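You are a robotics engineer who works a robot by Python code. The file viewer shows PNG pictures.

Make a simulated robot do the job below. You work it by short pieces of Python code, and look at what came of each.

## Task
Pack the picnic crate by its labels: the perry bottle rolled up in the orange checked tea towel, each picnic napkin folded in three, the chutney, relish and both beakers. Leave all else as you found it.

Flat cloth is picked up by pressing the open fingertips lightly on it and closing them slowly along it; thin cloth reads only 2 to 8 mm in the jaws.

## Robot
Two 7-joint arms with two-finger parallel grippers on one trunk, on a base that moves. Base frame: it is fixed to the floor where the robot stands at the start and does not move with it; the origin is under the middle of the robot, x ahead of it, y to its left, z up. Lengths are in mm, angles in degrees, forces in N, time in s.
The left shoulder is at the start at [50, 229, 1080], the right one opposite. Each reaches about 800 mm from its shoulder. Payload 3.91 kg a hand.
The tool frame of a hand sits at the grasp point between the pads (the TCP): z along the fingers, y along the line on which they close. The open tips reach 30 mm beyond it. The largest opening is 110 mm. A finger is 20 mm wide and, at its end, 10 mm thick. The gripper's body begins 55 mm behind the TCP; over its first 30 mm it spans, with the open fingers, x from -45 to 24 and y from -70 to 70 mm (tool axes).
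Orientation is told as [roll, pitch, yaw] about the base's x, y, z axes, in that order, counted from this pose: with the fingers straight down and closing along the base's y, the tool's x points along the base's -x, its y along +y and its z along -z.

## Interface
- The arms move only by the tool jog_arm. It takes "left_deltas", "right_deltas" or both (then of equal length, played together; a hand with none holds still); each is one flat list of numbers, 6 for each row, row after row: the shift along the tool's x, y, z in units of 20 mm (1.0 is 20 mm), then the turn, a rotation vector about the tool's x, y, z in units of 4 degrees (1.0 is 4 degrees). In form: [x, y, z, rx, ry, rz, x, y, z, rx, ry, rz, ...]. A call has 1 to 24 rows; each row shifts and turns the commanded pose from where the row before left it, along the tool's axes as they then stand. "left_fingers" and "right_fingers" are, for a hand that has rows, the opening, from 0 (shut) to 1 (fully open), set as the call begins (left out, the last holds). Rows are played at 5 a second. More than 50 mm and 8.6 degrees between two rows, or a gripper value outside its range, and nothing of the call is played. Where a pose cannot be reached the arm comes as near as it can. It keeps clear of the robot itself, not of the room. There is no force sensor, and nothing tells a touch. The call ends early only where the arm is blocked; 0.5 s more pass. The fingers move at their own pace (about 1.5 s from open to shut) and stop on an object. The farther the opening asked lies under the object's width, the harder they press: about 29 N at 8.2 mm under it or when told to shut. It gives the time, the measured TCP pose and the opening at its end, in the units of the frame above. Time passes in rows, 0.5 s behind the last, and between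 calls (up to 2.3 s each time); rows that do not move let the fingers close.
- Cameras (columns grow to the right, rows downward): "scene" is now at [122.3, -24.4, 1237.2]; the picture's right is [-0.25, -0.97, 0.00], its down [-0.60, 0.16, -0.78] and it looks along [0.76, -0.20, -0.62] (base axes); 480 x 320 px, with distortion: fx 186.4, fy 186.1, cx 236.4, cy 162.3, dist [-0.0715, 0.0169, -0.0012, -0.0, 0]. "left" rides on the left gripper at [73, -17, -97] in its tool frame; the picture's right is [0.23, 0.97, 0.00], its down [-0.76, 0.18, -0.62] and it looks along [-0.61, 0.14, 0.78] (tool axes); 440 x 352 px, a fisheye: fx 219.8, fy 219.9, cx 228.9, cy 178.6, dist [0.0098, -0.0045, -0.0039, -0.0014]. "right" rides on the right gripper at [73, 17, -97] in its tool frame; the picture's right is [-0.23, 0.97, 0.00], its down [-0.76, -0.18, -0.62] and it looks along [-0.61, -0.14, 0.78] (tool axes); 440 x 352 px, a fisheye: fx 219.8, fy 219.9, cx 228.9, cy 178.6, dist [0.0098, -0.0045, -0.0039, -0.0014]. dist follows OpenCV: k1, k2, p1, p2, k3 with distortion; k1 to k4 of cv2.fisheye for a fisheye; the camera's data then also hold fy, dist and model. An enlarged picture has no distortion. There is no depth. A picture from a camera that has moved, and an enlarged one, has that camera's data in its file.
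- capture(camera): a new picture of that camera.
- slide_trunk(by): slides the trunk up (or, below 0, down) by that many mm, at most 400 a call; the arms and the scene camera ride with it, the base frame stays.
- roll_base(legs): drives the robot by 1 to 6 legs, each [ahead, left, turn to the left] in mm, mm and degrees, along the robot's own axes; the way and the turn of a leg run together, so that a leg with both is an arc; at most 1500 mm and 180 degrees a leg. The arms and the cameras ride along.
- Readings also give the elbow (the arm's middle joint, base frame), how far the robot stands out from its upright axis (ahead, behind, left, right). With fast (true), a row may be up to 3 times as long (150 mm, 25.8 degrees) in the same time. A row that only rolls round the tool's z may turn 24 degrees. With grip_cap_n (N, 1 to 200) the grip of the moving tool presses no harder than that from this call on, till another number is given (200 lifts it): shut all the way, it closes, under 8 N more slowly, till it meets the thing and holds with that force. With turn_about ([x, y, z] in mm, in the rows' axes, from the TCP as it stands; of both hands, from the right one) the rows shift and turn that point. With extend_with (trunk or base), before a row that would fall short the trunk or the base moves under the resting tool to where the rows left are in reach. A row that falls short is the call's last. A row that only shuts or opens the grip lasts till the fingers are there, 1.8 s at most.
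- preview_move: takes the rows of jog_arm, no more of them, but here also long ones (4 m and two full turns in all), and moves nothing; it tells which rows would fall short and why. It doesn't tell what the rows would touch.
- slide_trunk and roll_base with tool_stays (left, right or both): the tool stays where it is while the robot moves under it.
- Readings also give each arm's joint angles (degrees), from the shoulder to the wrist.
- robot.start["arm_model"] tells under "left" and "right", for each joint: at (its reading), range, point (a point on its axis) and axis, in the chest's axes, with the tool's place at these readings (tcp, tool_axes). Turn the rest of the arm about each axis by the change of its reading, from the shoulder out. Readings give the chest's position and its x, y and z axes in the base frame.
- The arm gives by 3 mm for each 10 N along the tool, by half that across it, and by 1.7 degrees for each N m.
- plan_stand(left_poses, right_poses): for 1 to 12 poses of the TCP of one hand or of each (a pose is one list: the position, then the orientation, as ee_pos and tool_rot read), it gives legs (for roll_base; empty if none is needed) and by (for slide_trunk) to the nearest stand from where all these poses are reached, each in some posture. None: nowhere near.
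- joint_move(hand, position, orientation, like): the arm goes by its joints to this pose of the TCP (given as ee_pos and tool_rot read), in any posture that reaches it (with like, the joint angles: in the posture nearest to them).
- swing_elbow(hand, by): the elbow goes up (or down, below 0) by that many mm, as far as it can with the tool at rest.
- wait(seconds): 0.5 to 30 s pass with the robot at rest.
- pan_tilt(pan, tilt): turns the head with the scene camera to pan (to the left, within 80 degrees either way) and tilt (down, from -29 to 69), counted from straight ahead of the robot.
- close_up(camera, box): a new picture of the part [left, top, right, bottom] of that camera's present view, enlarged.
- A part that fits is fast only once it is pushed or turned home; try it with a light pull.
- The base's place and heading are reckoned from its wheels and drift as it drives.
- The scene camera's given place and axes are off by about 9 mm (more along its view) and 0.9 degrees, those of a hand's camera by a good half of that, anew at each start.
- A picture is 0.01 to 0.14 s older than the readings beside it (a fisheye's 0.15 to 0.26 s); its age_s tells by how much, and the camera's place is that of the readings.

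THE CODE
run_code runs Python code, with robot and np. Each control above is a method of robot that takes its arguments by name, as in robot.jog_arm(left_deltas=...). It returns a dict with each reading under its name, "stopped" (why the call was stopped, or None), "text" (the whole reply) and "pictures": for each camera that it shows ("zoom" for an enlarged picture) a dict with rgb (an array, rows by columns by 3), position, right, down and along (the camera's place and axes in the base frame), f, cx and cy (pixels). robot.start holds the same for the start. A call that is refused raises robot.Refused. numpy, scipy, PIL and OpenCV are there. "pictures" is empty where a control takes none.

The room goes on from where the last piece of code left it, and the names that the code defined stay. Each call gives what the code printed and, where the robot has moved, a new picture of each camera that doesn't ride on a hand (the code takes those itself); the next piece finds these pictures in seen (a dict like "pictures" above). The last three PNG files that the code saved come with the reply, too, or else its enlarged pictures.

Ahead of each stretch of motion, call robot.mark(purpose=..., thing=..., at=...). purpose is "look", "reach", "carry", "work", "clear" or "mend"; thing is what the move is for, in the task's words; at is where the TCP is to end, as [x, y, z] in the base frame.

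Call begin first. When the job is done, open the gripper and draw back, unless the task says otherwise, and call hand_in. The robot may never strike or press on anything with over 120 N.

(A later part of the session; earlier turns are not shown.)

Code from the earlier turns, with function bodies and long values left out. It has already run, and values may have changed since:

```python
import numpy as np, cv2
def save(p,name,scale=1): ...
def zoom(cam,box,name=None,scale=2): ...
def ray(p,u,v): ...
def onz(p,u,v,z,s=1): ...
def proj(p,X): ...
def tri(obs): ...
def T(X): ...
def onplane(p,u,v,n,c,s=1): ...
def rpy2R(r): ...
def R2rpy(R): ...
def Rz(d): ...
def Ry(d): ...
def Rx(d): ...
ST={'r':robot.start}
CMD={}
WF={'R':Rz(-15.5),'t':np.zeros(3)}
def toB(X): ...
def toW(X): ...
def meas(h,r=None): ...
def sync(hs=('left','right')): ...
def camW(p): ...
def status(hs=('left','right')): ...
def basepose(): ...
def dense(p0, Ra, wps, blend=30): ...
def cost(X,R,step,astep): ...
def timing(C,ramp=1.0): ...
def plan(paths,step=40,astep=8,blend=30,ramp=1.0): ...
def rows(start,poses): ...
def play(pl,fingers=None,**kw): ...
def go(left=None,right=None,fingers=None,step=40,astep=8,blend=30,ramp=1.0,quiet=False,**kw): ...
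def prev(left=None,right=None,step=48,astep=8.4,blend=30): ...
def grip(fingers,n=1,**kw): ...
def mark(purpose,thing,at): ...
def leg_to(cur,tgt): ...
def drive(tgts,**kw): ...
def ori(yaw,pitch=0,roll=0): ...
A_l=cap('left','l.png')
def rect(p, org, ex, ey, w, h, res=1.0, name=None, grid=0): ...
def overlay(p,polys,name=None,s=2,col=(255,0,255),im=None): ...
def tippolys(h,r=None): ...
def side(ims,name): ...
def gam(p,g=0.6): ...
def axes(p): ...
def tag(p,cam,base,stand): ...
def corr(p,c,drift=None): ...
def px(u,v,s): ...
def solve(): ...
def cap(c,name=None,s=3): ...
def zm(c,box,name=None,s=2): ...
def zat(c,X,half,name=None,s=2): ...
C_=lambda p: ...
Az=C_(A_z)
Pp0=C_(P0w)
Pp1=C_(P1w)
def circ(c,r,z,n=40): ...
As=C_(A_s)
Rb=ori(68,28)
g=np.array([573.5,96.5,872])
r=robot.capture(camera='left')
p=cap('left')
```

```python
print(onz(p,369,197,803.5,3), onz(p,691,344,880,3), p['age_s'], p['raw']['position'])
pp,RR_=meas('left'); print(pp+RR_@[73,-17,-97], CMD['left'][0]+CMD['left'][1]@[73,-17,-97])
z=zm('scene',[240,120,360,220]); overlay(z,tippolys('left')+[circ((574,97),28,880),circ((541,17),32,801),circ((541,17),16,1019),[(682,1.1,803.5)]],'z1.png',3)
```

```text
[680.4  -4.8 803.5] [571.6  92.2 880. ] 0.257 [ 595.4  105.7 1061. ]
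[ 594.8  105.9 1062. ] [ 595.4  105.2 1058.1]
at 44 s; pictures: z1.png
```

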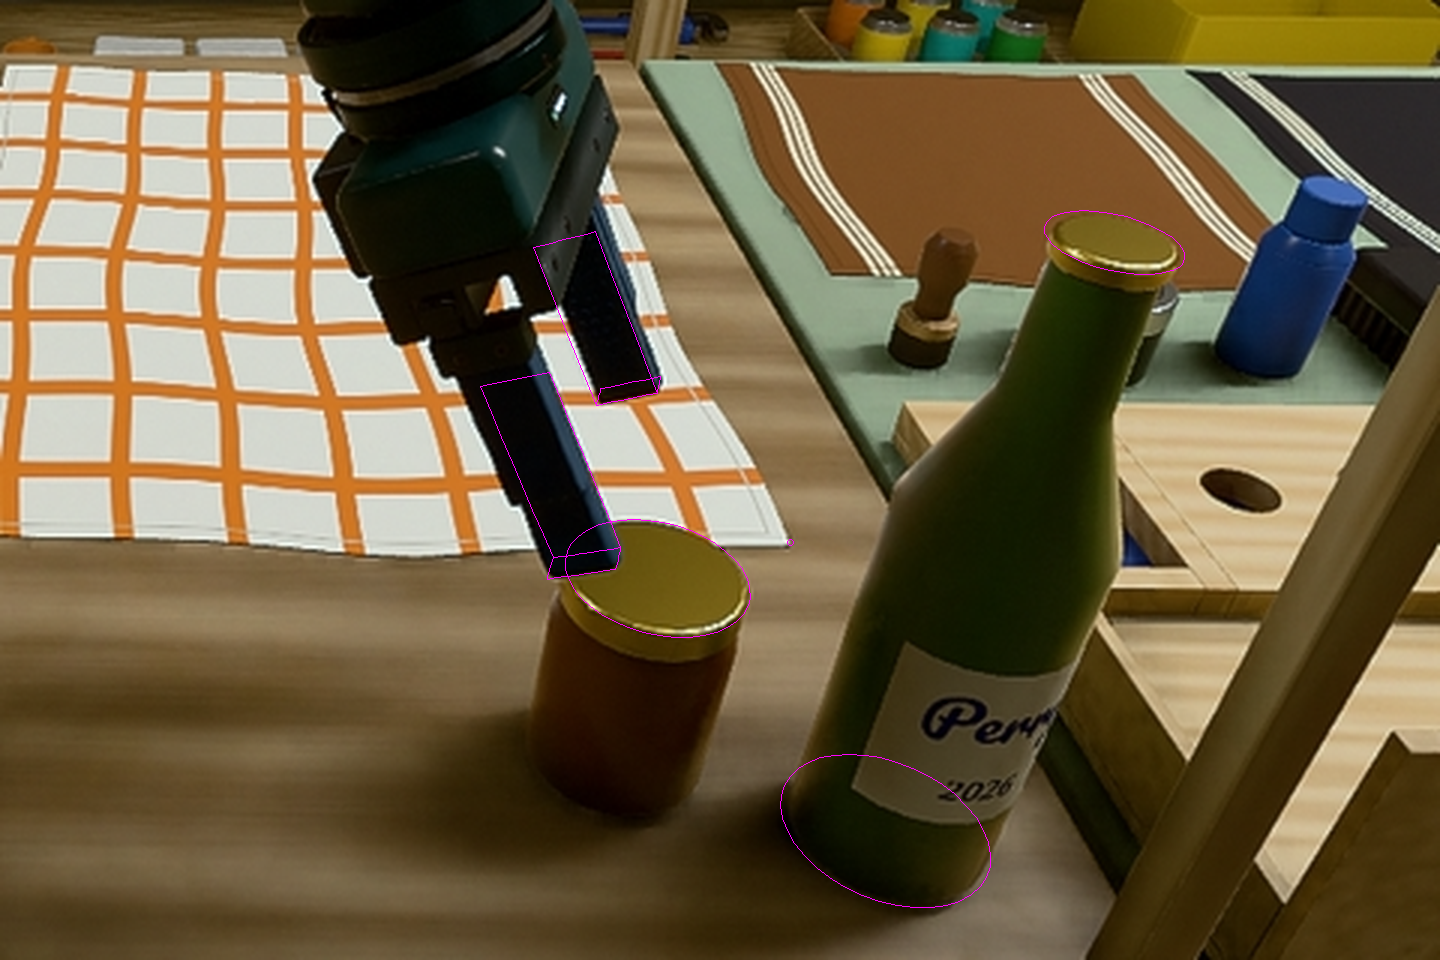

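```python
go(left=[(g,Rb)],step=30)
grip({'left':0},grip_cap_n=22)
assert 52<ST['r']['left_gripper_width']<63
zg=meas('left')[0][2]
mark('carry','chutney jar',[596,490,880])
go(left=[([584,135,972],Rb,45),([594,490,972],ori(50,28),40),([596,489,zg+6],ori(50,28))],step=45,ramp=2)
cap('left','l.png',2); zm('scene',[60,130,220,237],'z1.png')
```

```text
t=45.3 left pos [573.7  96.6 873.1] rpy [-0.3 27.9 67.9] err [0.2 0.1 1.1] [-0.  -0.3  0. ] w 82.2 q [ 90.8  29.8 -98.9  72.9 -66.6  61.7 -47.5] elb [ 493.2  456.  1079.7]
t=46.6 left pos [573.8  96.5 873.6] rpy [ 0.1 28.1 67.9] err [0.3 0.  1.6] [-0.1  0.1 -0.1] w 57.4 q [ 90.8  29.7 -98.7  72.6 -66.2  62.1 -47.6] elb [ 491.3  454.1 1084.2]
t=49.7 left pos [595.8 491.3 881.4] rpy [-0.1 28.1 49.8] err [-0.2  2.3  1.8] [-0.1 -0.  -0.2] w 57.4 q [  90.7   80.2  -96.5   83.5  -61.4   88.9 -100.4] elb [ 389.1  699.7 1079.6]
at 50 s; pictures: scene, l.png, z1.png
```

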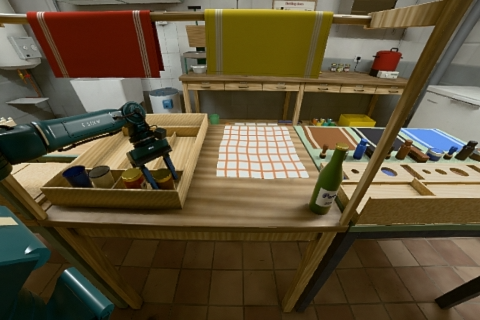

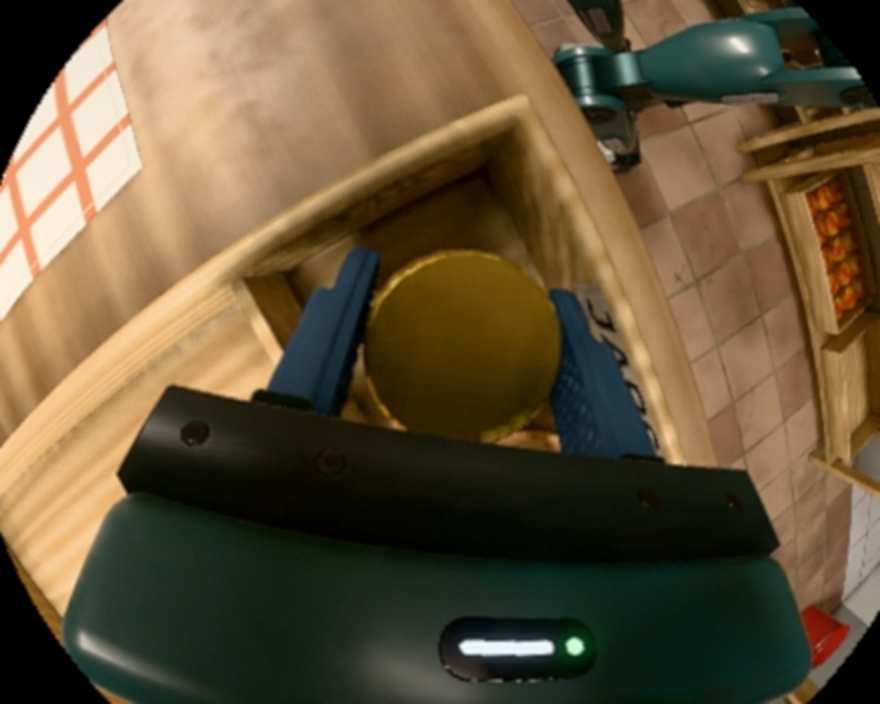

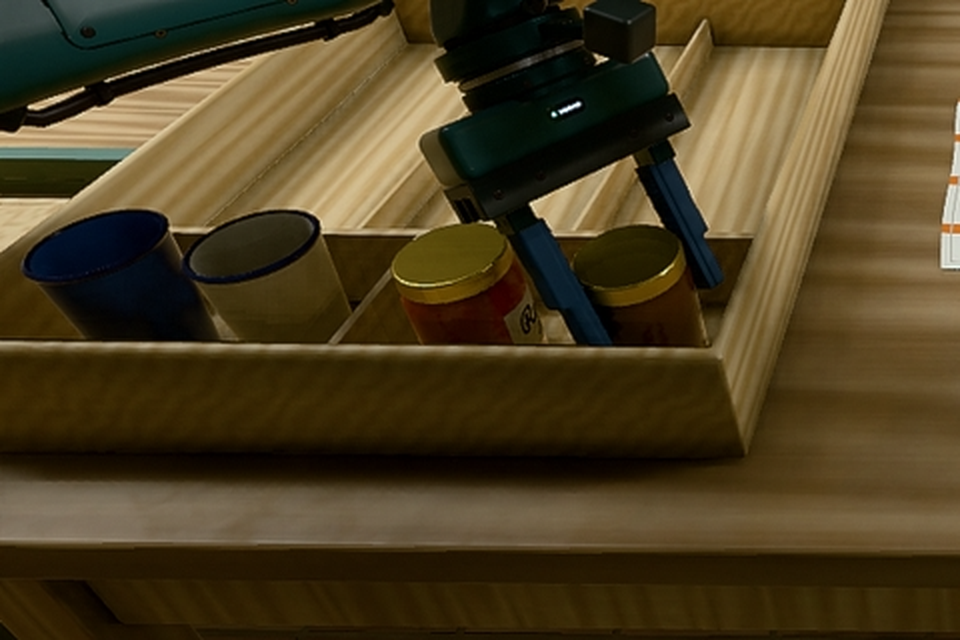

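```python
print('R post',[onz(Az,*q,801,3) for q in [(1262,805),(1280,838),(1335,843)]])
print('rack end',onz(p,1150,190,0,3), 'bench corner',tri([(Pp0,467,194,3),(As,540,236,3),(Pp1,915,355,3)]))
mark('clear','chutney jar',CMD['left'][0])
grip({'left':78},n=2)
Rg=ori(95,82); gb=np.array([540.5,16.5,886])-Rg[:,2]*7
mark('reach','perry bottle',gb)
wp=[([598,503,960],ori(50,28),30),([545,280,975],ori(80,58),70),(gb-Rg[:,2]*100+[0,0,10],Rg)]
prev(left=wp+[(gb,Rg)])
go(left=wp,fingers={'left':78},step=45,ramp=1.5)
cap('scene','s.png')
```

```text
R post [array([488.1, -24.2, 801. ]), array([474.4, -24. , 801. ]), array([472.2, -42.3, 801. ])]
rack end [-603.3 -209.6    0. ] bench corner (array([2110.5,  802.2,  864.6]), [9.8, 8.6, 18.1])
t=50.8 left pos [595.6 490.6 880.9] rpy [-0.6 28.  49.7] err [-0.4  1.6  1.3] [-0.3 -0.4 -0. ] w 77.7 q [  90.7   80.2  -96.4   83.5  -61.5   88.5 -100.4] elb [ 386.4  696.3 1078.7]
every row is in reach
t=53.8 left pos [530.8 123.6 911.2] rpy [-0.3 82.  94.7] err [-0.5  1.6  0.3] [ 0. -0. -0.] w 78.0 q [ 59.2  54.8 -77.8 107.2 -27.1   4.8 -84.3] elb [444.5 597.5 982.5]
at 54 s; pictures: scene, s.png
```

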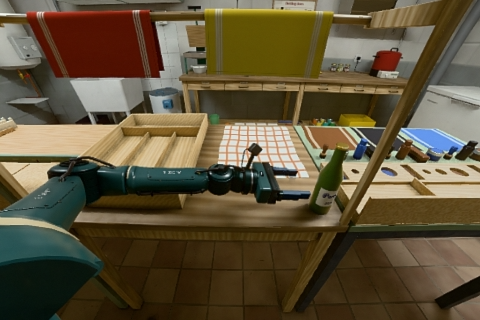

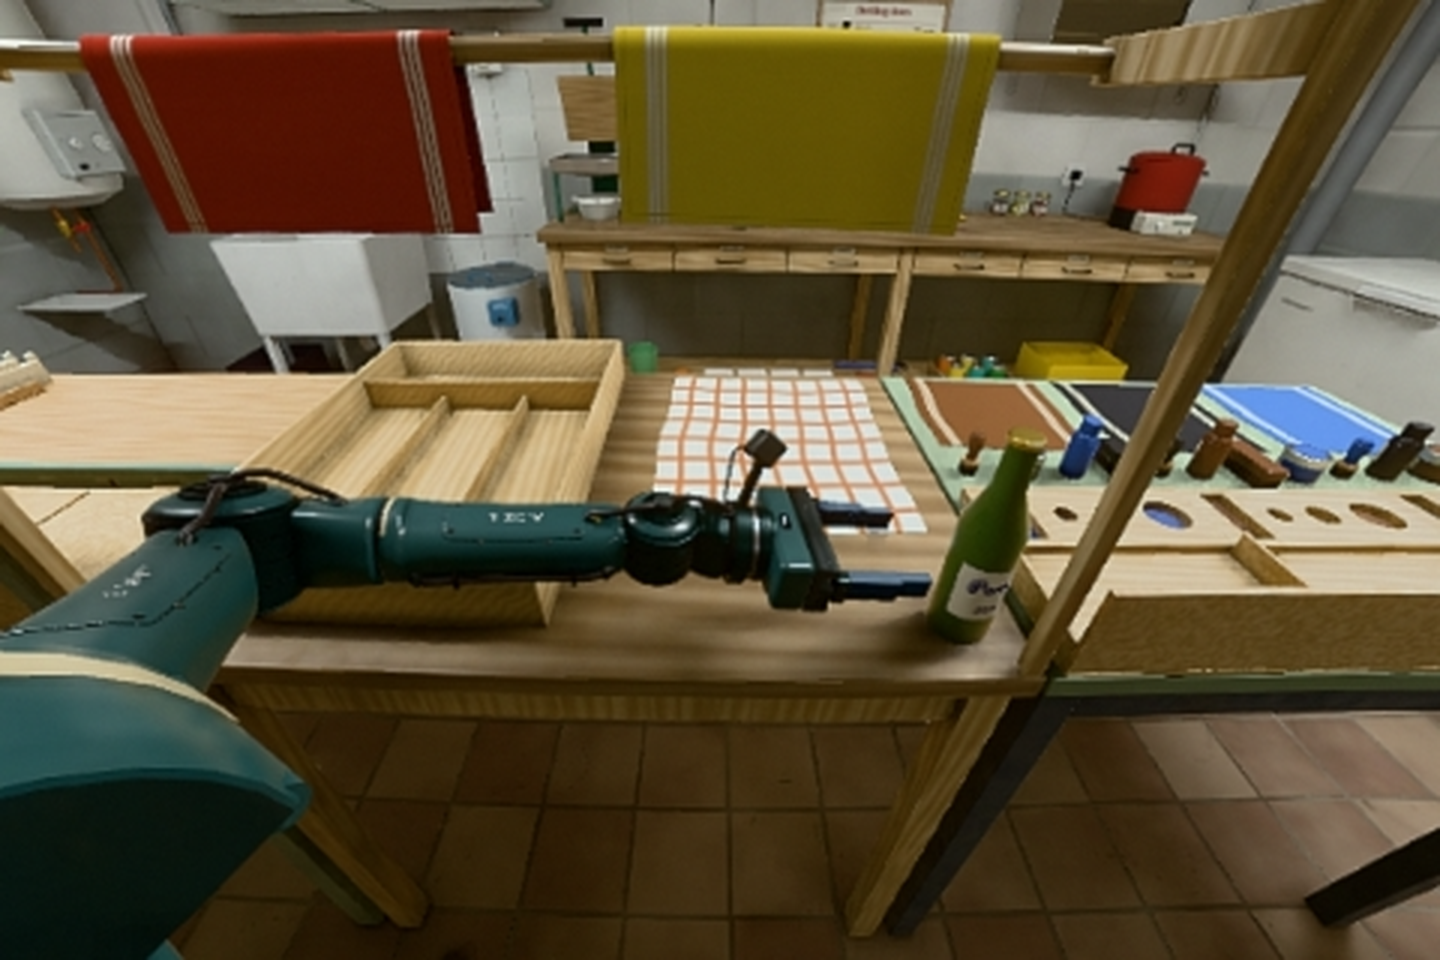

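```python
go(left=[(gb,Rg)],fingers={'left':84},step=30)
grip({'left':0},grip_cap_n=29)
p=cap('left','l.png',2)
z=zm('scene',[260,120,380,220]); overlay(z,tippolys('left'),'z1.png',2)
GB=meas('left'); print(GB)
```

```text
t=55.2 left pos [540.4  24.  886.8] rpy [-0.8 82.  94.2] err [ 0.5  0.6 -0.2] [ 0.  -0.1 -0. ] w 84.2 q [ 62.5  36.1 -81.4  90.4 -28.9   2.6 -83.7] elb [467.5 505.  963.9]
t=56.4 left pos [541.5  23.4 888. ] rpy [-0.2 82.  94.6] err [ 1.7 -0.   1. ] [ 0.  -0.  -0.2] w 61.2 q [ 62.6  36.1 -81.4  90.3 -28.8   2.9 -83.7] elb [468.  502.  960.3]
(array([541.5,  23.4, 888. ]), array([[ 0. , -1. ,  0.1],
       [-0.1, -0.1, -1. ],
       [ 1. , -0. , -0.1]]))
at 56 s; pictures: scene, l.png, z1.png
```

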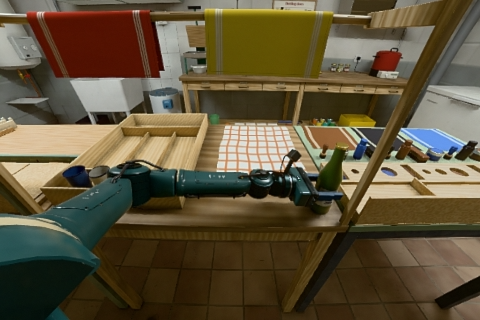

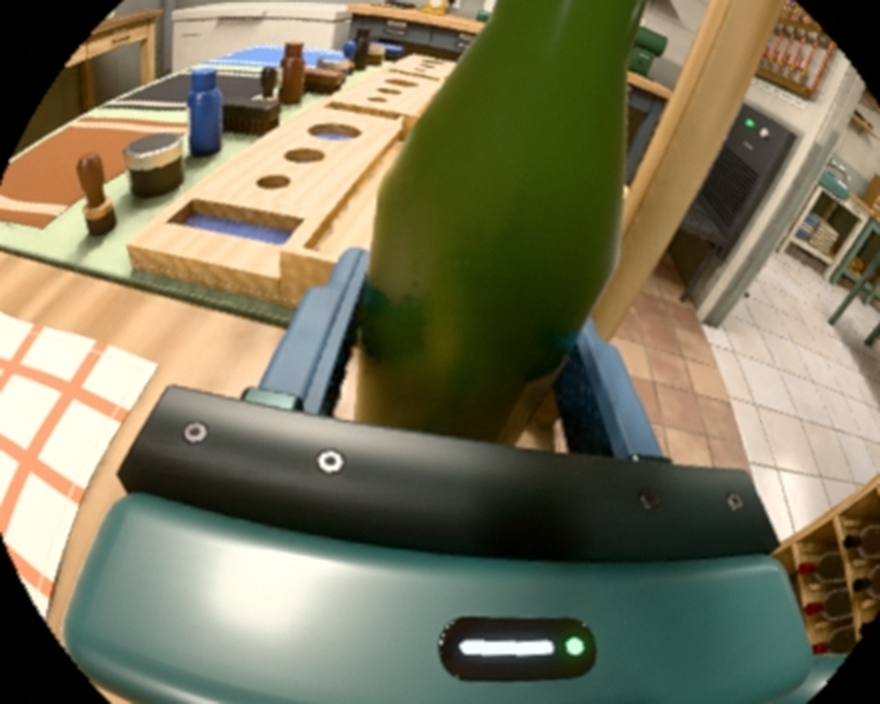

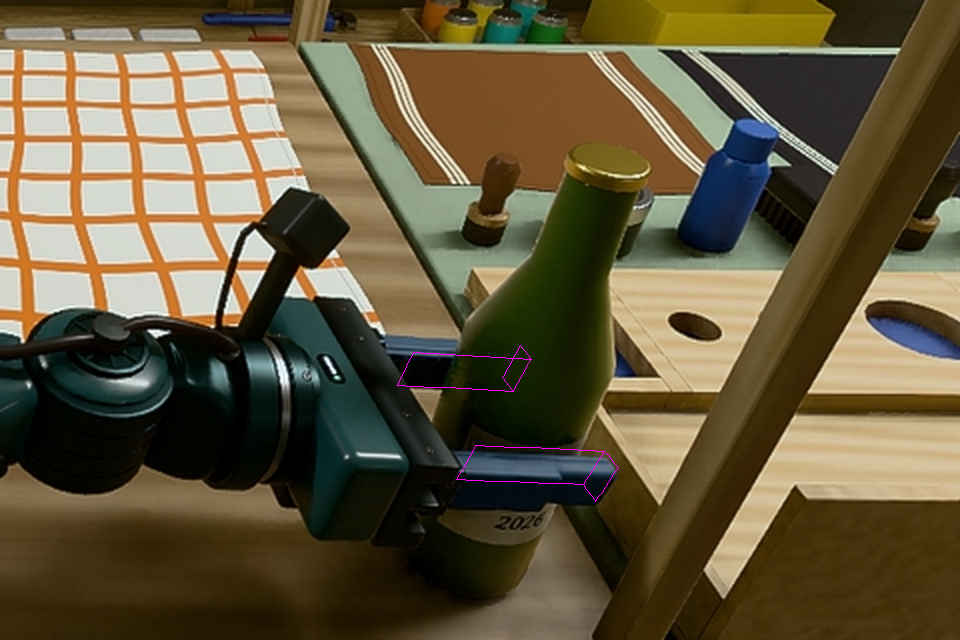

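```python
mark('carry','perry bottle',[985,160,845])
go(left=[([538,28,975],Rg,50),([385,140,1020],ori(82,82))],step=45,ramp=1.5)
assert ST['r']['left_gripper_width']>55
ST['r']=robot.slide_trunk(by=90); sync(); print(ST['r']['stands out'],ST['r']['chest position'])
drive([(-40,100,-6),(-40,-1370,0)])
ST['r']=robot.pan_tilt(pan=0,tilt=35)
status()
B_s=cap('scene','s.png')
```

```text
t=58.5 left pos [ 386.   141.7 1021.2] rpy [ 1.  82.  82.7] err [1.  1.7 1.2] [ 0.   0.1 -0.3] w 61.2 q [  97.3   61.9 -105.4  134.7  -19.6   -2.8  -73.8] elb [ 451.3  622.6 1094.6]
[434.0, 295.0, 555.0, 533.0] [104.4, 269.8, 1169.7]
base [  -51.2 -1392.3    -1. ] None [434.0, 295.0, 555.0, 533.0]
t=76.6 left pos [  337.6 -1357.   1111.5] rpy [  0.6  81.9 109.7] err [-0.5  0.2  0.2] [ 0.  -0.  -0.1] w 61.2 q [  96.3   61.9 -104.4  134.6  -11.5   -2.8  -82.2] elb [ 174.1 -898.2 1187.1]
t=76.6 right pos [  304.1 -1612.7  1165.1] rpy [ 0.1  0.  -1. ] err [-0.5  0.3  0.3] [0. 0. 0.] w 109.9 q [ 102.4   52.8  -67.2  116.2  -67.1  115.1 -109.9] elb [  193.5 -1857.8  1219.8]
at 77 s; pictures: scene, s.png
```

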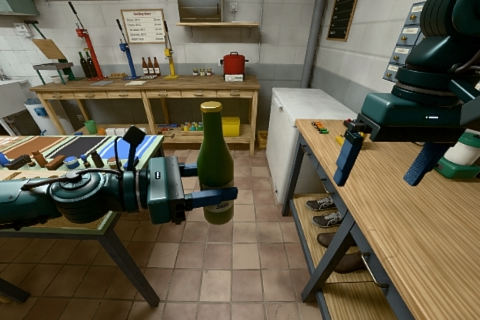

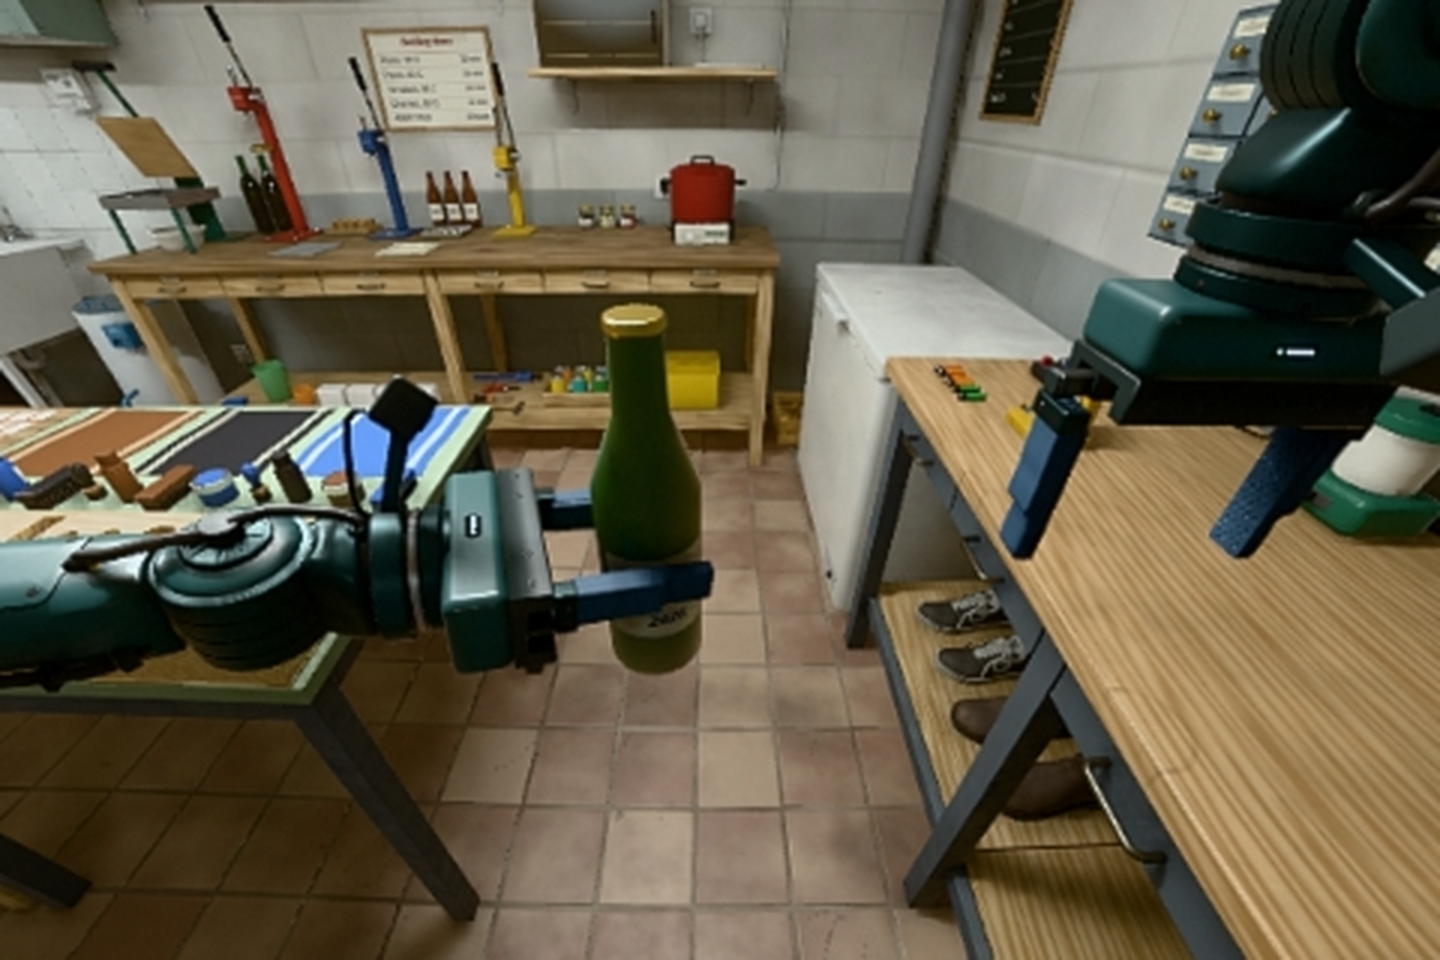

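```python
f=lambda u,v,z:onz(B_s,u,v,z,3)
print('shoe tbl corner near',f(308,703,800),'far',f(492,405,800),'leg',f(473,921,0))
print('bench legs',f(908,905,0),f(846,648,0),'freezer',f(838,618,0),f(798,470,0))
for z in (860,880,900): print(z,'bench top edge',f(888,358,z),f(1040,610,z),f(1240,958,z),'back bench',f(778,258,z),f(90,264,z))
print('back bench leg',f(757,466,0))
```

```text
shoe tbl corner near [ 435.7 -966.9  800. ] far [1136.6 -957.9  800. ] leg [ 465.6 -930.7    0. ]
bench legs [  483.4 -1809.5     0. ] [ 1144.8 -1816.1     0. ] freezer [ 1261.3 -1815.4     0. ] [ 2097.8 -1810.2     0. ]
860 bench top edge [ 1240.  -1801.4   860. ] [  507.9 -1772.2   860. ] [  189.1 -1757.    860. ] back bench [ 2166.3 -1668.4   860. ] [2244.6  940.5  860. ]
880 bench top edge [ 1190.6 -1783.8   880. ] [  490.1 -1755.8   880. ] [  185.  -1741.2   880. ] back bench [ 2077.  -1656.5   880. ] [2151.9  840.1  880. ]
900 bench top edge [ 1141.2 -1766.1   900. ] [  472.2 -1739.4   900. ] [  180.9 -1725.4   900. ] back bench [ 1987.7 -1644.5   900. ] [2059.2  739.6  900. ]
back bench leg [ 2130.5 -1635.6     0. ]
at 77 s; pictures: none, as the robot has not moved
```

```python
drive([(1400,-1360,0),(1640,-1100,75),(1610,-400,160),(1520,150,180)])
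ST['stand']=2
status()
C_s=cap('scene','s.png')
```

```text
base [1506.8  175.1  180.6] None [434.0, 295.0, 555.0, 532.0]
t=95.7 left pos [1125.6  126.2 1111.2] rpy [  0.6  81.9 -68.8] err [0. 0. 0.] [0. 0. 0.] w 61.2 q [  96.3   61.9 -104.4  134.6  -11.5   -2.8  -82.2] elb [1303.6 -325.8 1183.3]
t=95.7 right pos [1153.5  384.8 1166.3] rpy [   0.1    0.  -179.3] err [0. 0. 0.] [0. 0. 0.] w 109.9 q [ 102.4   52.8  -67.2  116.2  -67.1  115.1 -110. ] elb [1260.2  631.9 1218.5]
at 96 s; pictures: scene, s.png
```

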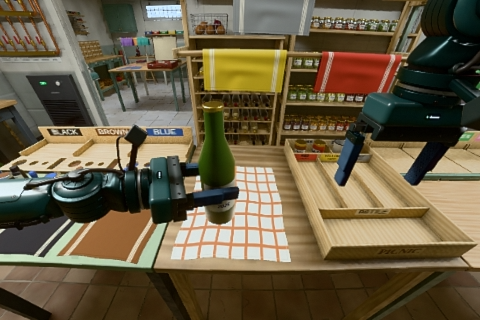

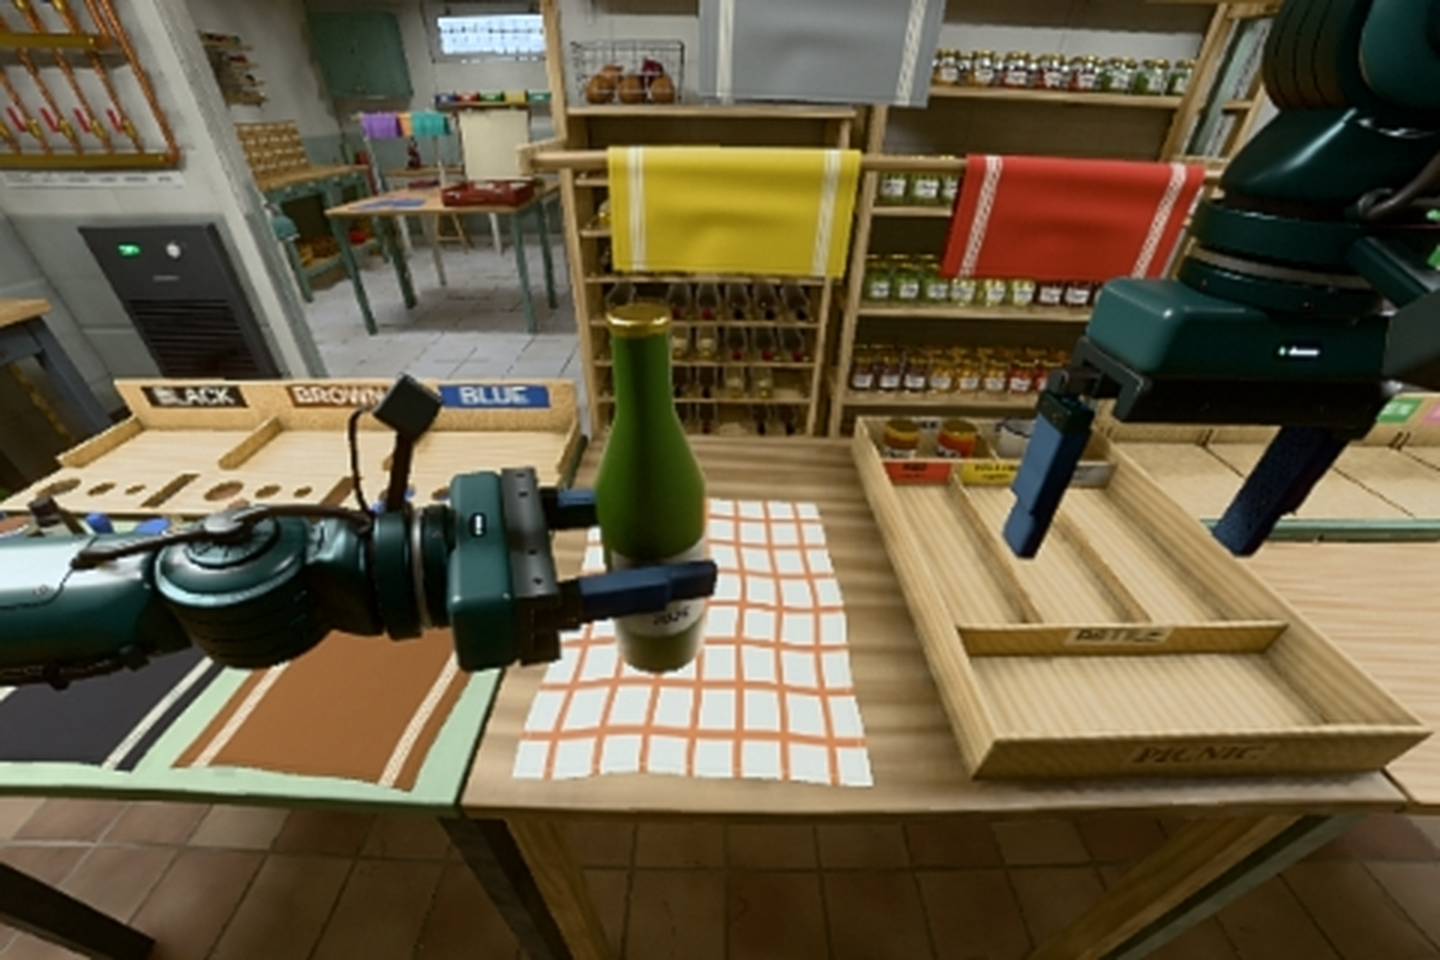

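```python
Z1=zm('scene',[278,125,388,198],'z1.png',3)
Z2=zm('scene',[300,185,480,285],'z2.png',3)
Z3=zm('scene',[140,150,320,280],'z3.png',3)
```

```text
at 96 s; pictures: z1.png, z2.png, z3.png
```

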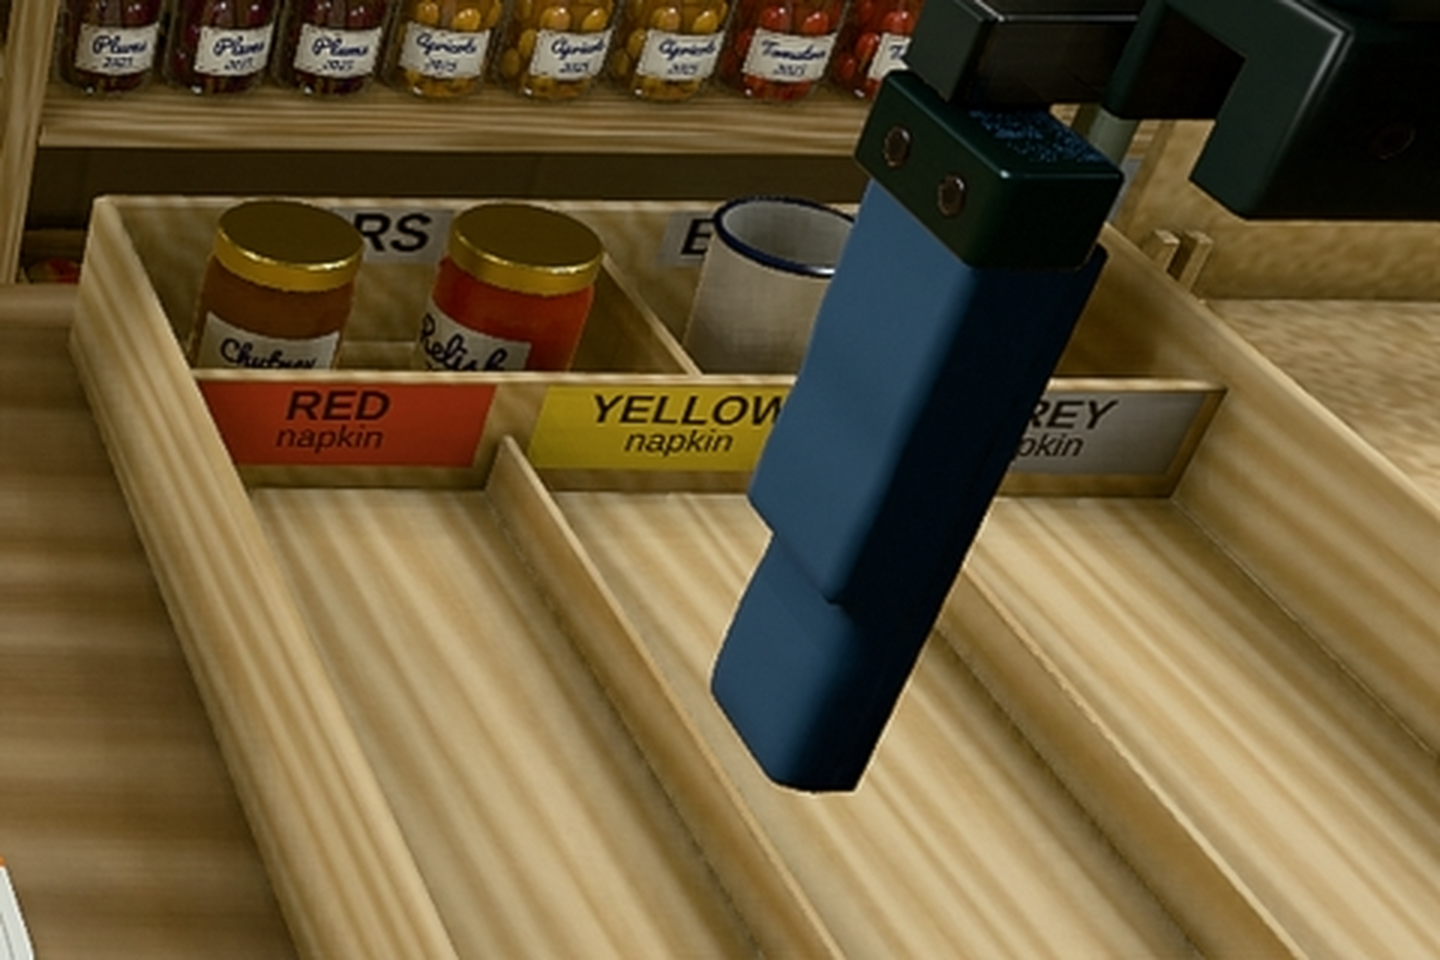

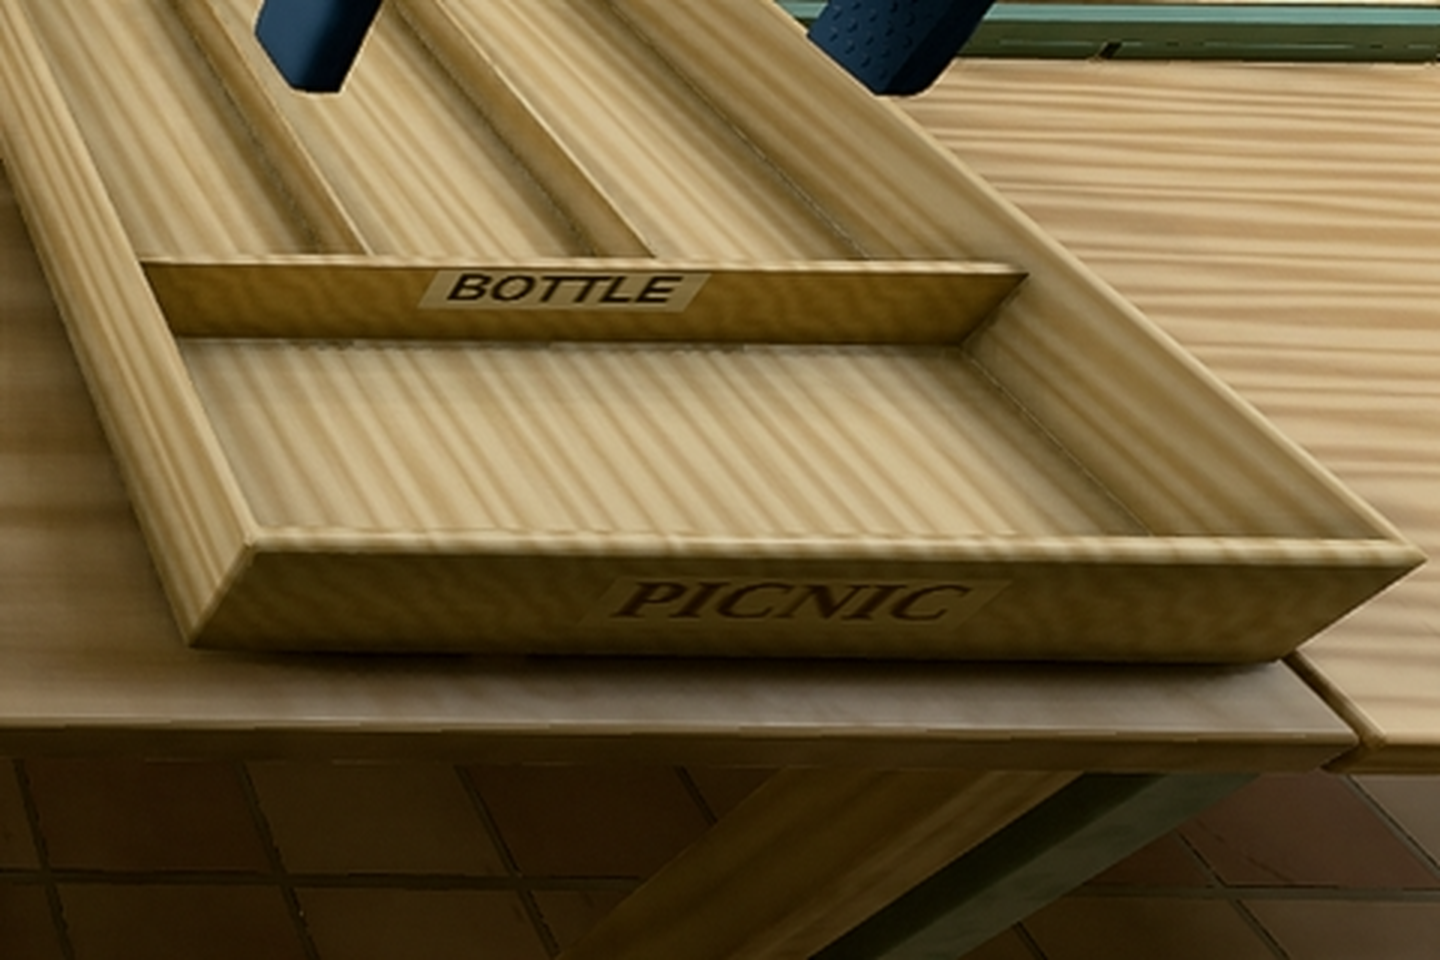

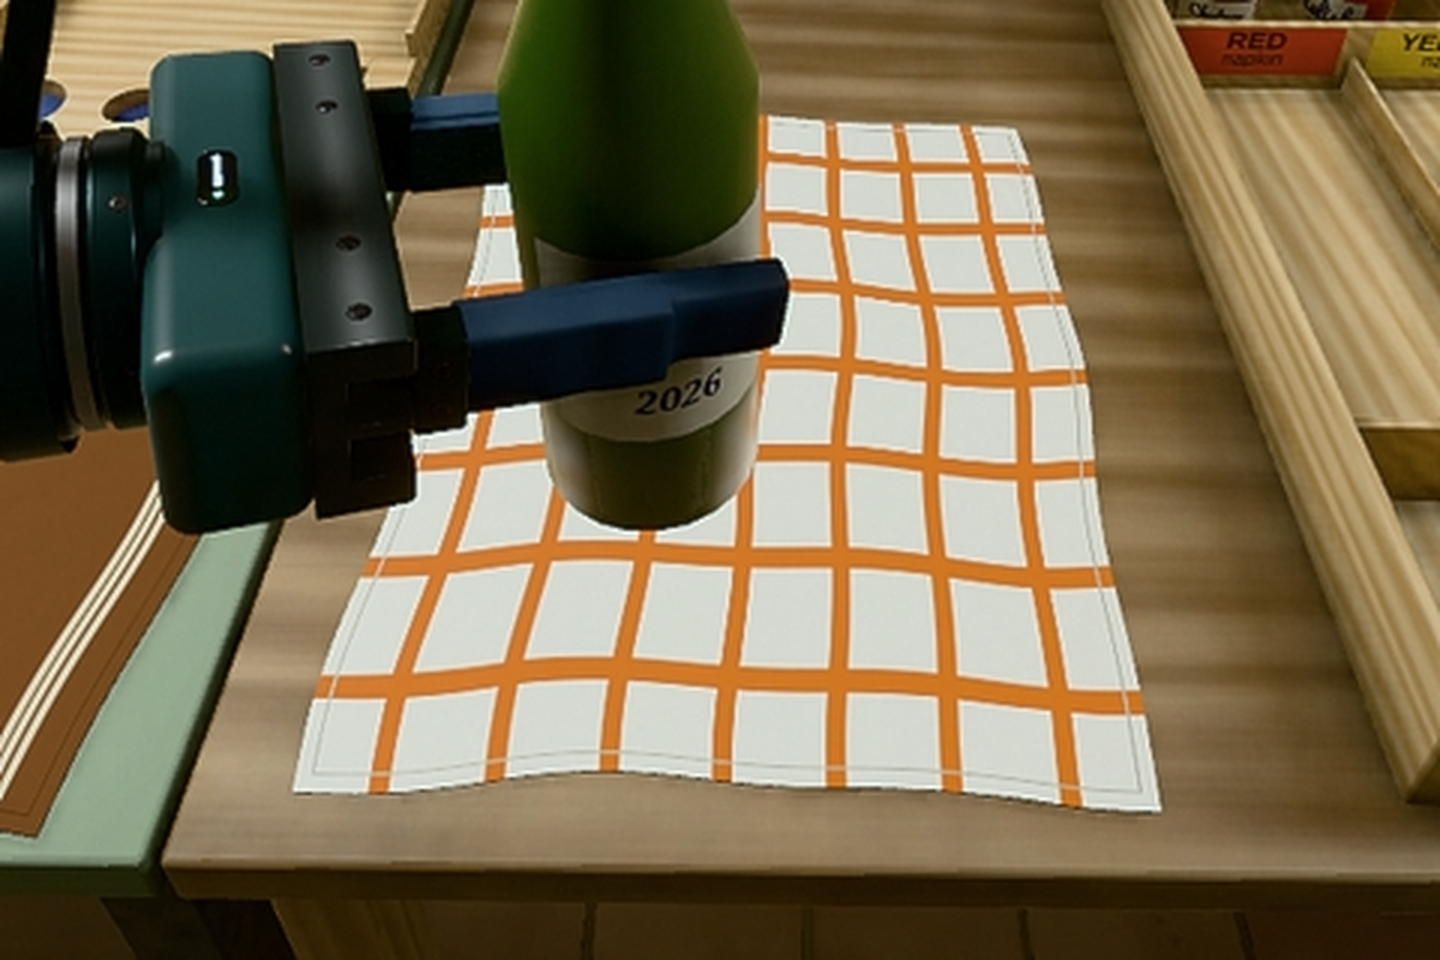

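```python
pts={'crate FL top':(Z2,250,545,873),'crate FR top':(Z2,1426,561,873),'crate FL bot':(Z2,190,644,801),'crate FR bot':(Z2,1278,660,801),
'div L':(Z2,141,264,859),'div R':(Z2,1028,275,859),'crate BL top':(Z1,97,196,873),'bdiv L':(Z1,197,379,859),'bdiv R':(Z1,1226,390,859),
'floor R':(Z2,962,346,808),'floor BR':(Z1,1172,497,808),'floor B1':(Z1,487,490,808),
'towel near L':(Z3,293,793,803.5),'towel near R':(Z3,1161,812,803.5),'towel far R':(Z3,1018,128,803.5),'table FL':(Z3,163,866,801),'table FR':(Z2,1358,738,801),'table F mid':(Z3,1400,884,801),
'brown lid':(Z1,289,232,887),'red lid':(Z1,527,233,887)}
Q={k:onz(v[0],v[1],v[2],v[3],3) for k,v in pts.items()}
for k in Q: print(k,Q[k])
print('back: towel',[onz(Az,*q,803.5,3) for q in [(357,52),(836,58)]])
zr=cap('right','r.png')
```

```text
crate FL top [1109.4  417.9  873. ]
crate FR top [1110.1  828.1  873. ]
crate FL bot [1107.9  418.   801. ]
crate FR bot [1108.8  831.9  801. ]
div L [972.1 432.4 859. ]
div R [972.6 821.2 859. ]
crate BL top [514.3 417.3 873. ]
bdiv L [634.3 432.4 859. ]
bdiv R [634.6 820.9 859. ]
floor R [971.3 824.9 808. ]
floor BR [632.6 823.6 808. ]
floor B1 [632.7 555.7 808. ]
towel near L [1111.7  -17.7  803.5]
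towel near R [1114.8  319.5  803.5]
towel far R [674.4 328.3 803.5]
table FL [1137.9  -59.   801. ]
table FR [1136.5  832.1  801. ]
table F mid [1138.8  403.3  801. ]
brown lid [569.4 479.3 887. ]
red lid [568.3 573.5 887. ]
back: towel [array([1129.2,  325. ,  803.5]), array([1120.1,  -17.5,  803.5])]
at 96 s; pictures: r.png
```

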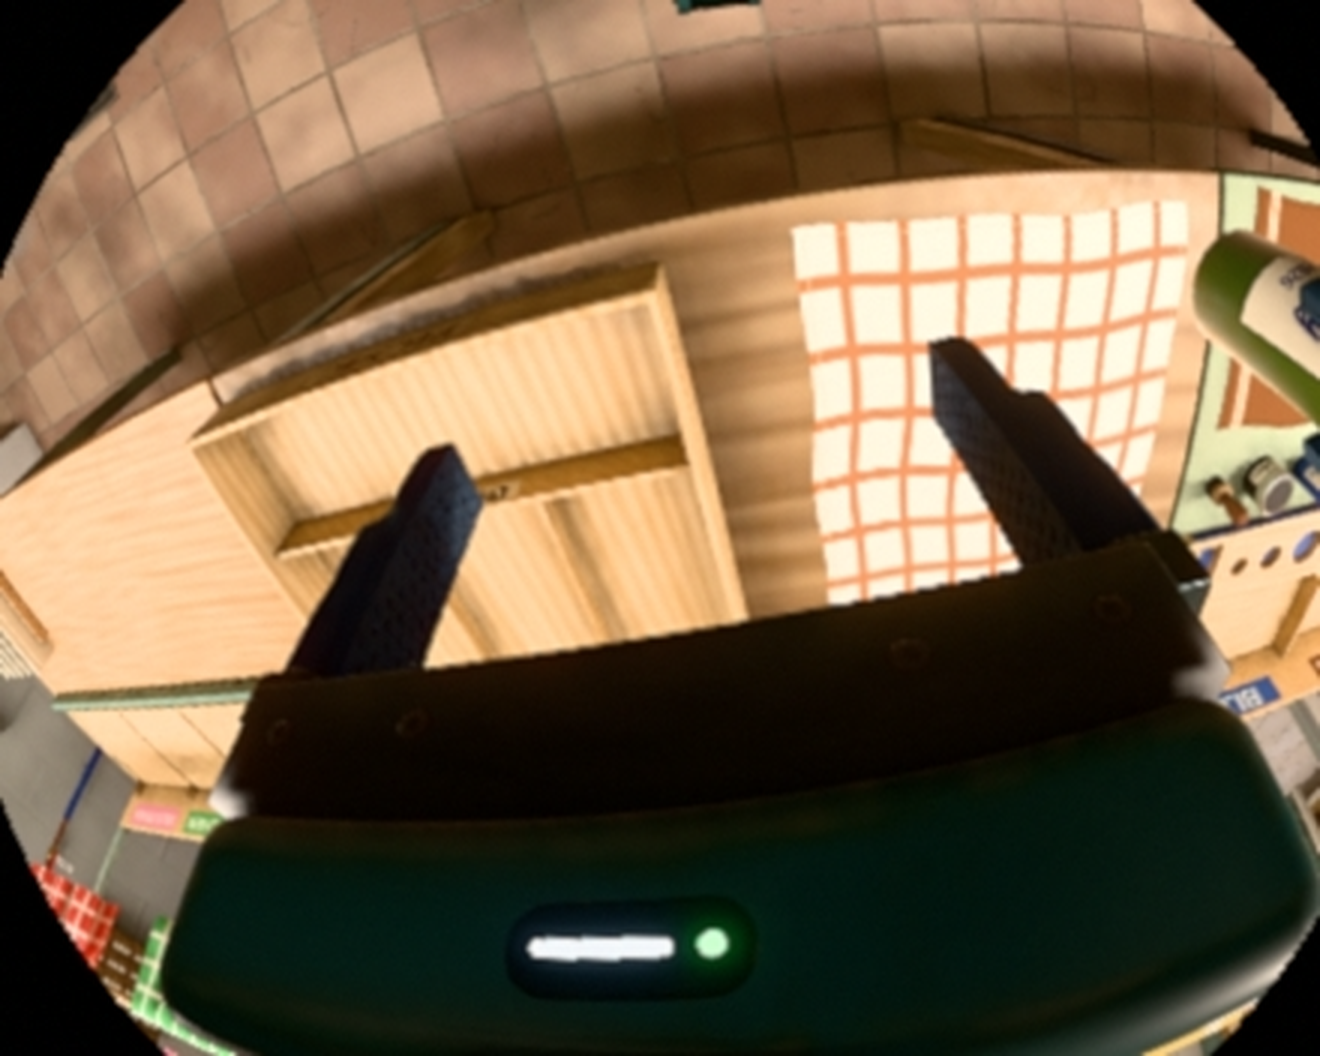

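```python
Al=C_(A_l); n=Rz(-28.5)@[0,1,0]; b=np.array([27.7,289,0])
for nm,q in [('pelvis',(1148,712)),('pelvis2',(1200,640)),('L knee?',(975,270)),('thigh',(1060,540)),('hip',(1120,690))]:
    print(nm,[Rz(28.5)@(onplane(Al,*q,n,b@n+yy,3)-b) for yy in (0,120)])
# new work frame
def rebase(R,t):
    # new frame: X_old = R@X_new + t
    WF['t']=WF['R']@np.array(t,float)+WF['t']; WF['R']=WF['R']@R; sync()
rebase(Rz(180),[1138,418,0])
print(basepose()); status()
N1=zm('scene',[180,0,420,110],'z1.png',3)
```

```text
pelvis [array([-641.6,    0. ,  522.2]), array([-213. ,  120. ,  731.3])]
pelvis2 [array([-254.3,    0. ,  651.7]), array([ 27.9, 120. , 811.8])]
L knee? [array([  8.6,  -0. , -25.1]), array([191.4, 120. , 390.8])]
thigh [array([-579.9,    0. ,   97. ]), array([-174.6,  120. ,  466.8])]
hip [array([-758. ,    0. ,  390.8]), array([-285.4,  120. ,  649.5])]
(np.float64(-368.79637943378845), np.float64(242.8562849394055), np.float64(0.5999999999999943))
t=95.7 left pos [  12.4  291.8 1111.2] rpy [  0.6  81.9 111.2] err [0. 0. 0.] [0. 0. 0.] w 61.2 q [  96.3   61.9 -104.4  134.6  -11.5   -2.8  -82.2] elb [-165.6  743.8 1183.3]
t=95.7 right pos [ -15.5   33.2 1166.3] rpy [0.1 0.  0.7] err [0. 0. 0.] [0. 0. 0.] w 109.9 q [ 102.4   52.8  -67.2  116.2  -67.1  115.1 -110. ] elb [-122.2 -213.9 1218.5]
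at 96 s; pictures: z1.png
```

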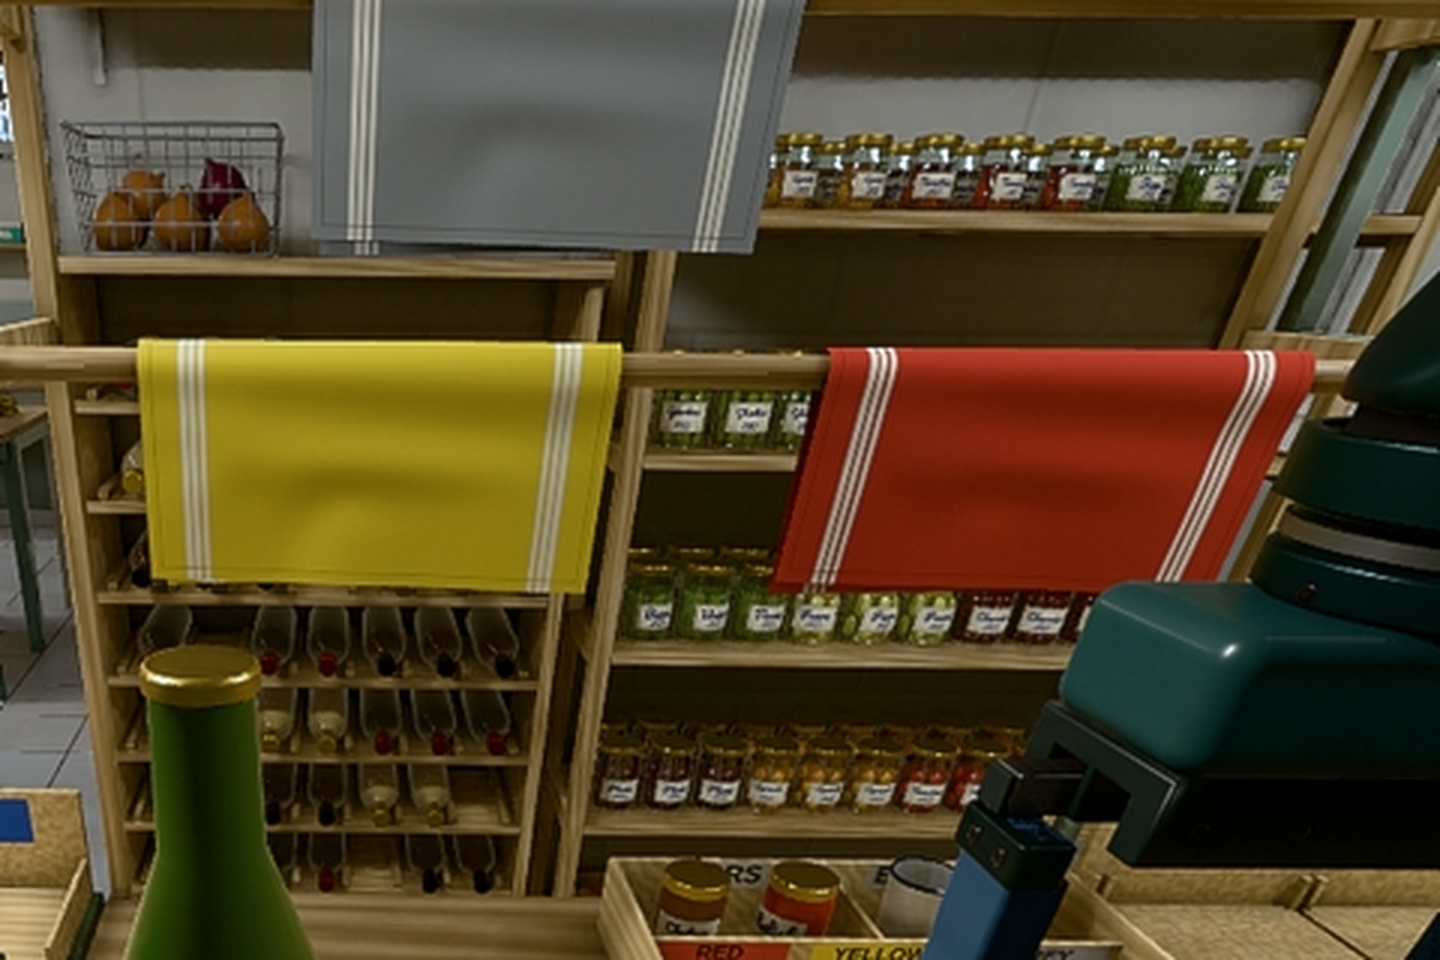

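```python
mark('carry','perry bottle',[190,286,842])
drive([(-205,262,0)])
wp=[([185,288,1010],ori(97,40),80),([190,286,900],ori(89,-8),30),([190,286,860],ori(89,-8))]
prev(left=wp)
go(left=wp,step=40,astep=8,ramp=1.5)
ST['r']=robot.pan_tilt(pan=0,tilt=52)
p=cap('scene','s.png'); pl=cap('left','l.png',2)
```

```text
base [-227.7  264.    -0.2] stopped in leg 1: the robot was blocked (the scanner: something stands in the base's way); the commanded pose is now the measured one [434.0, 295.0, 555.0, 533.0]
every row is in reach
t=105.1 left pos [190.8 284.4 861. ] rpy [-0.2 -8.  88.8] err [ 0.8 -1.6  1. ] [-0.  -0.2 -0.2] w 61.2 q [ 114.8  -10.4 -145.6   91.5  -53.8   43.9  -20.1] elb [ 101.9  427.6 1280. ]
at 106 s; pictures: scene, s.png, l.png
```

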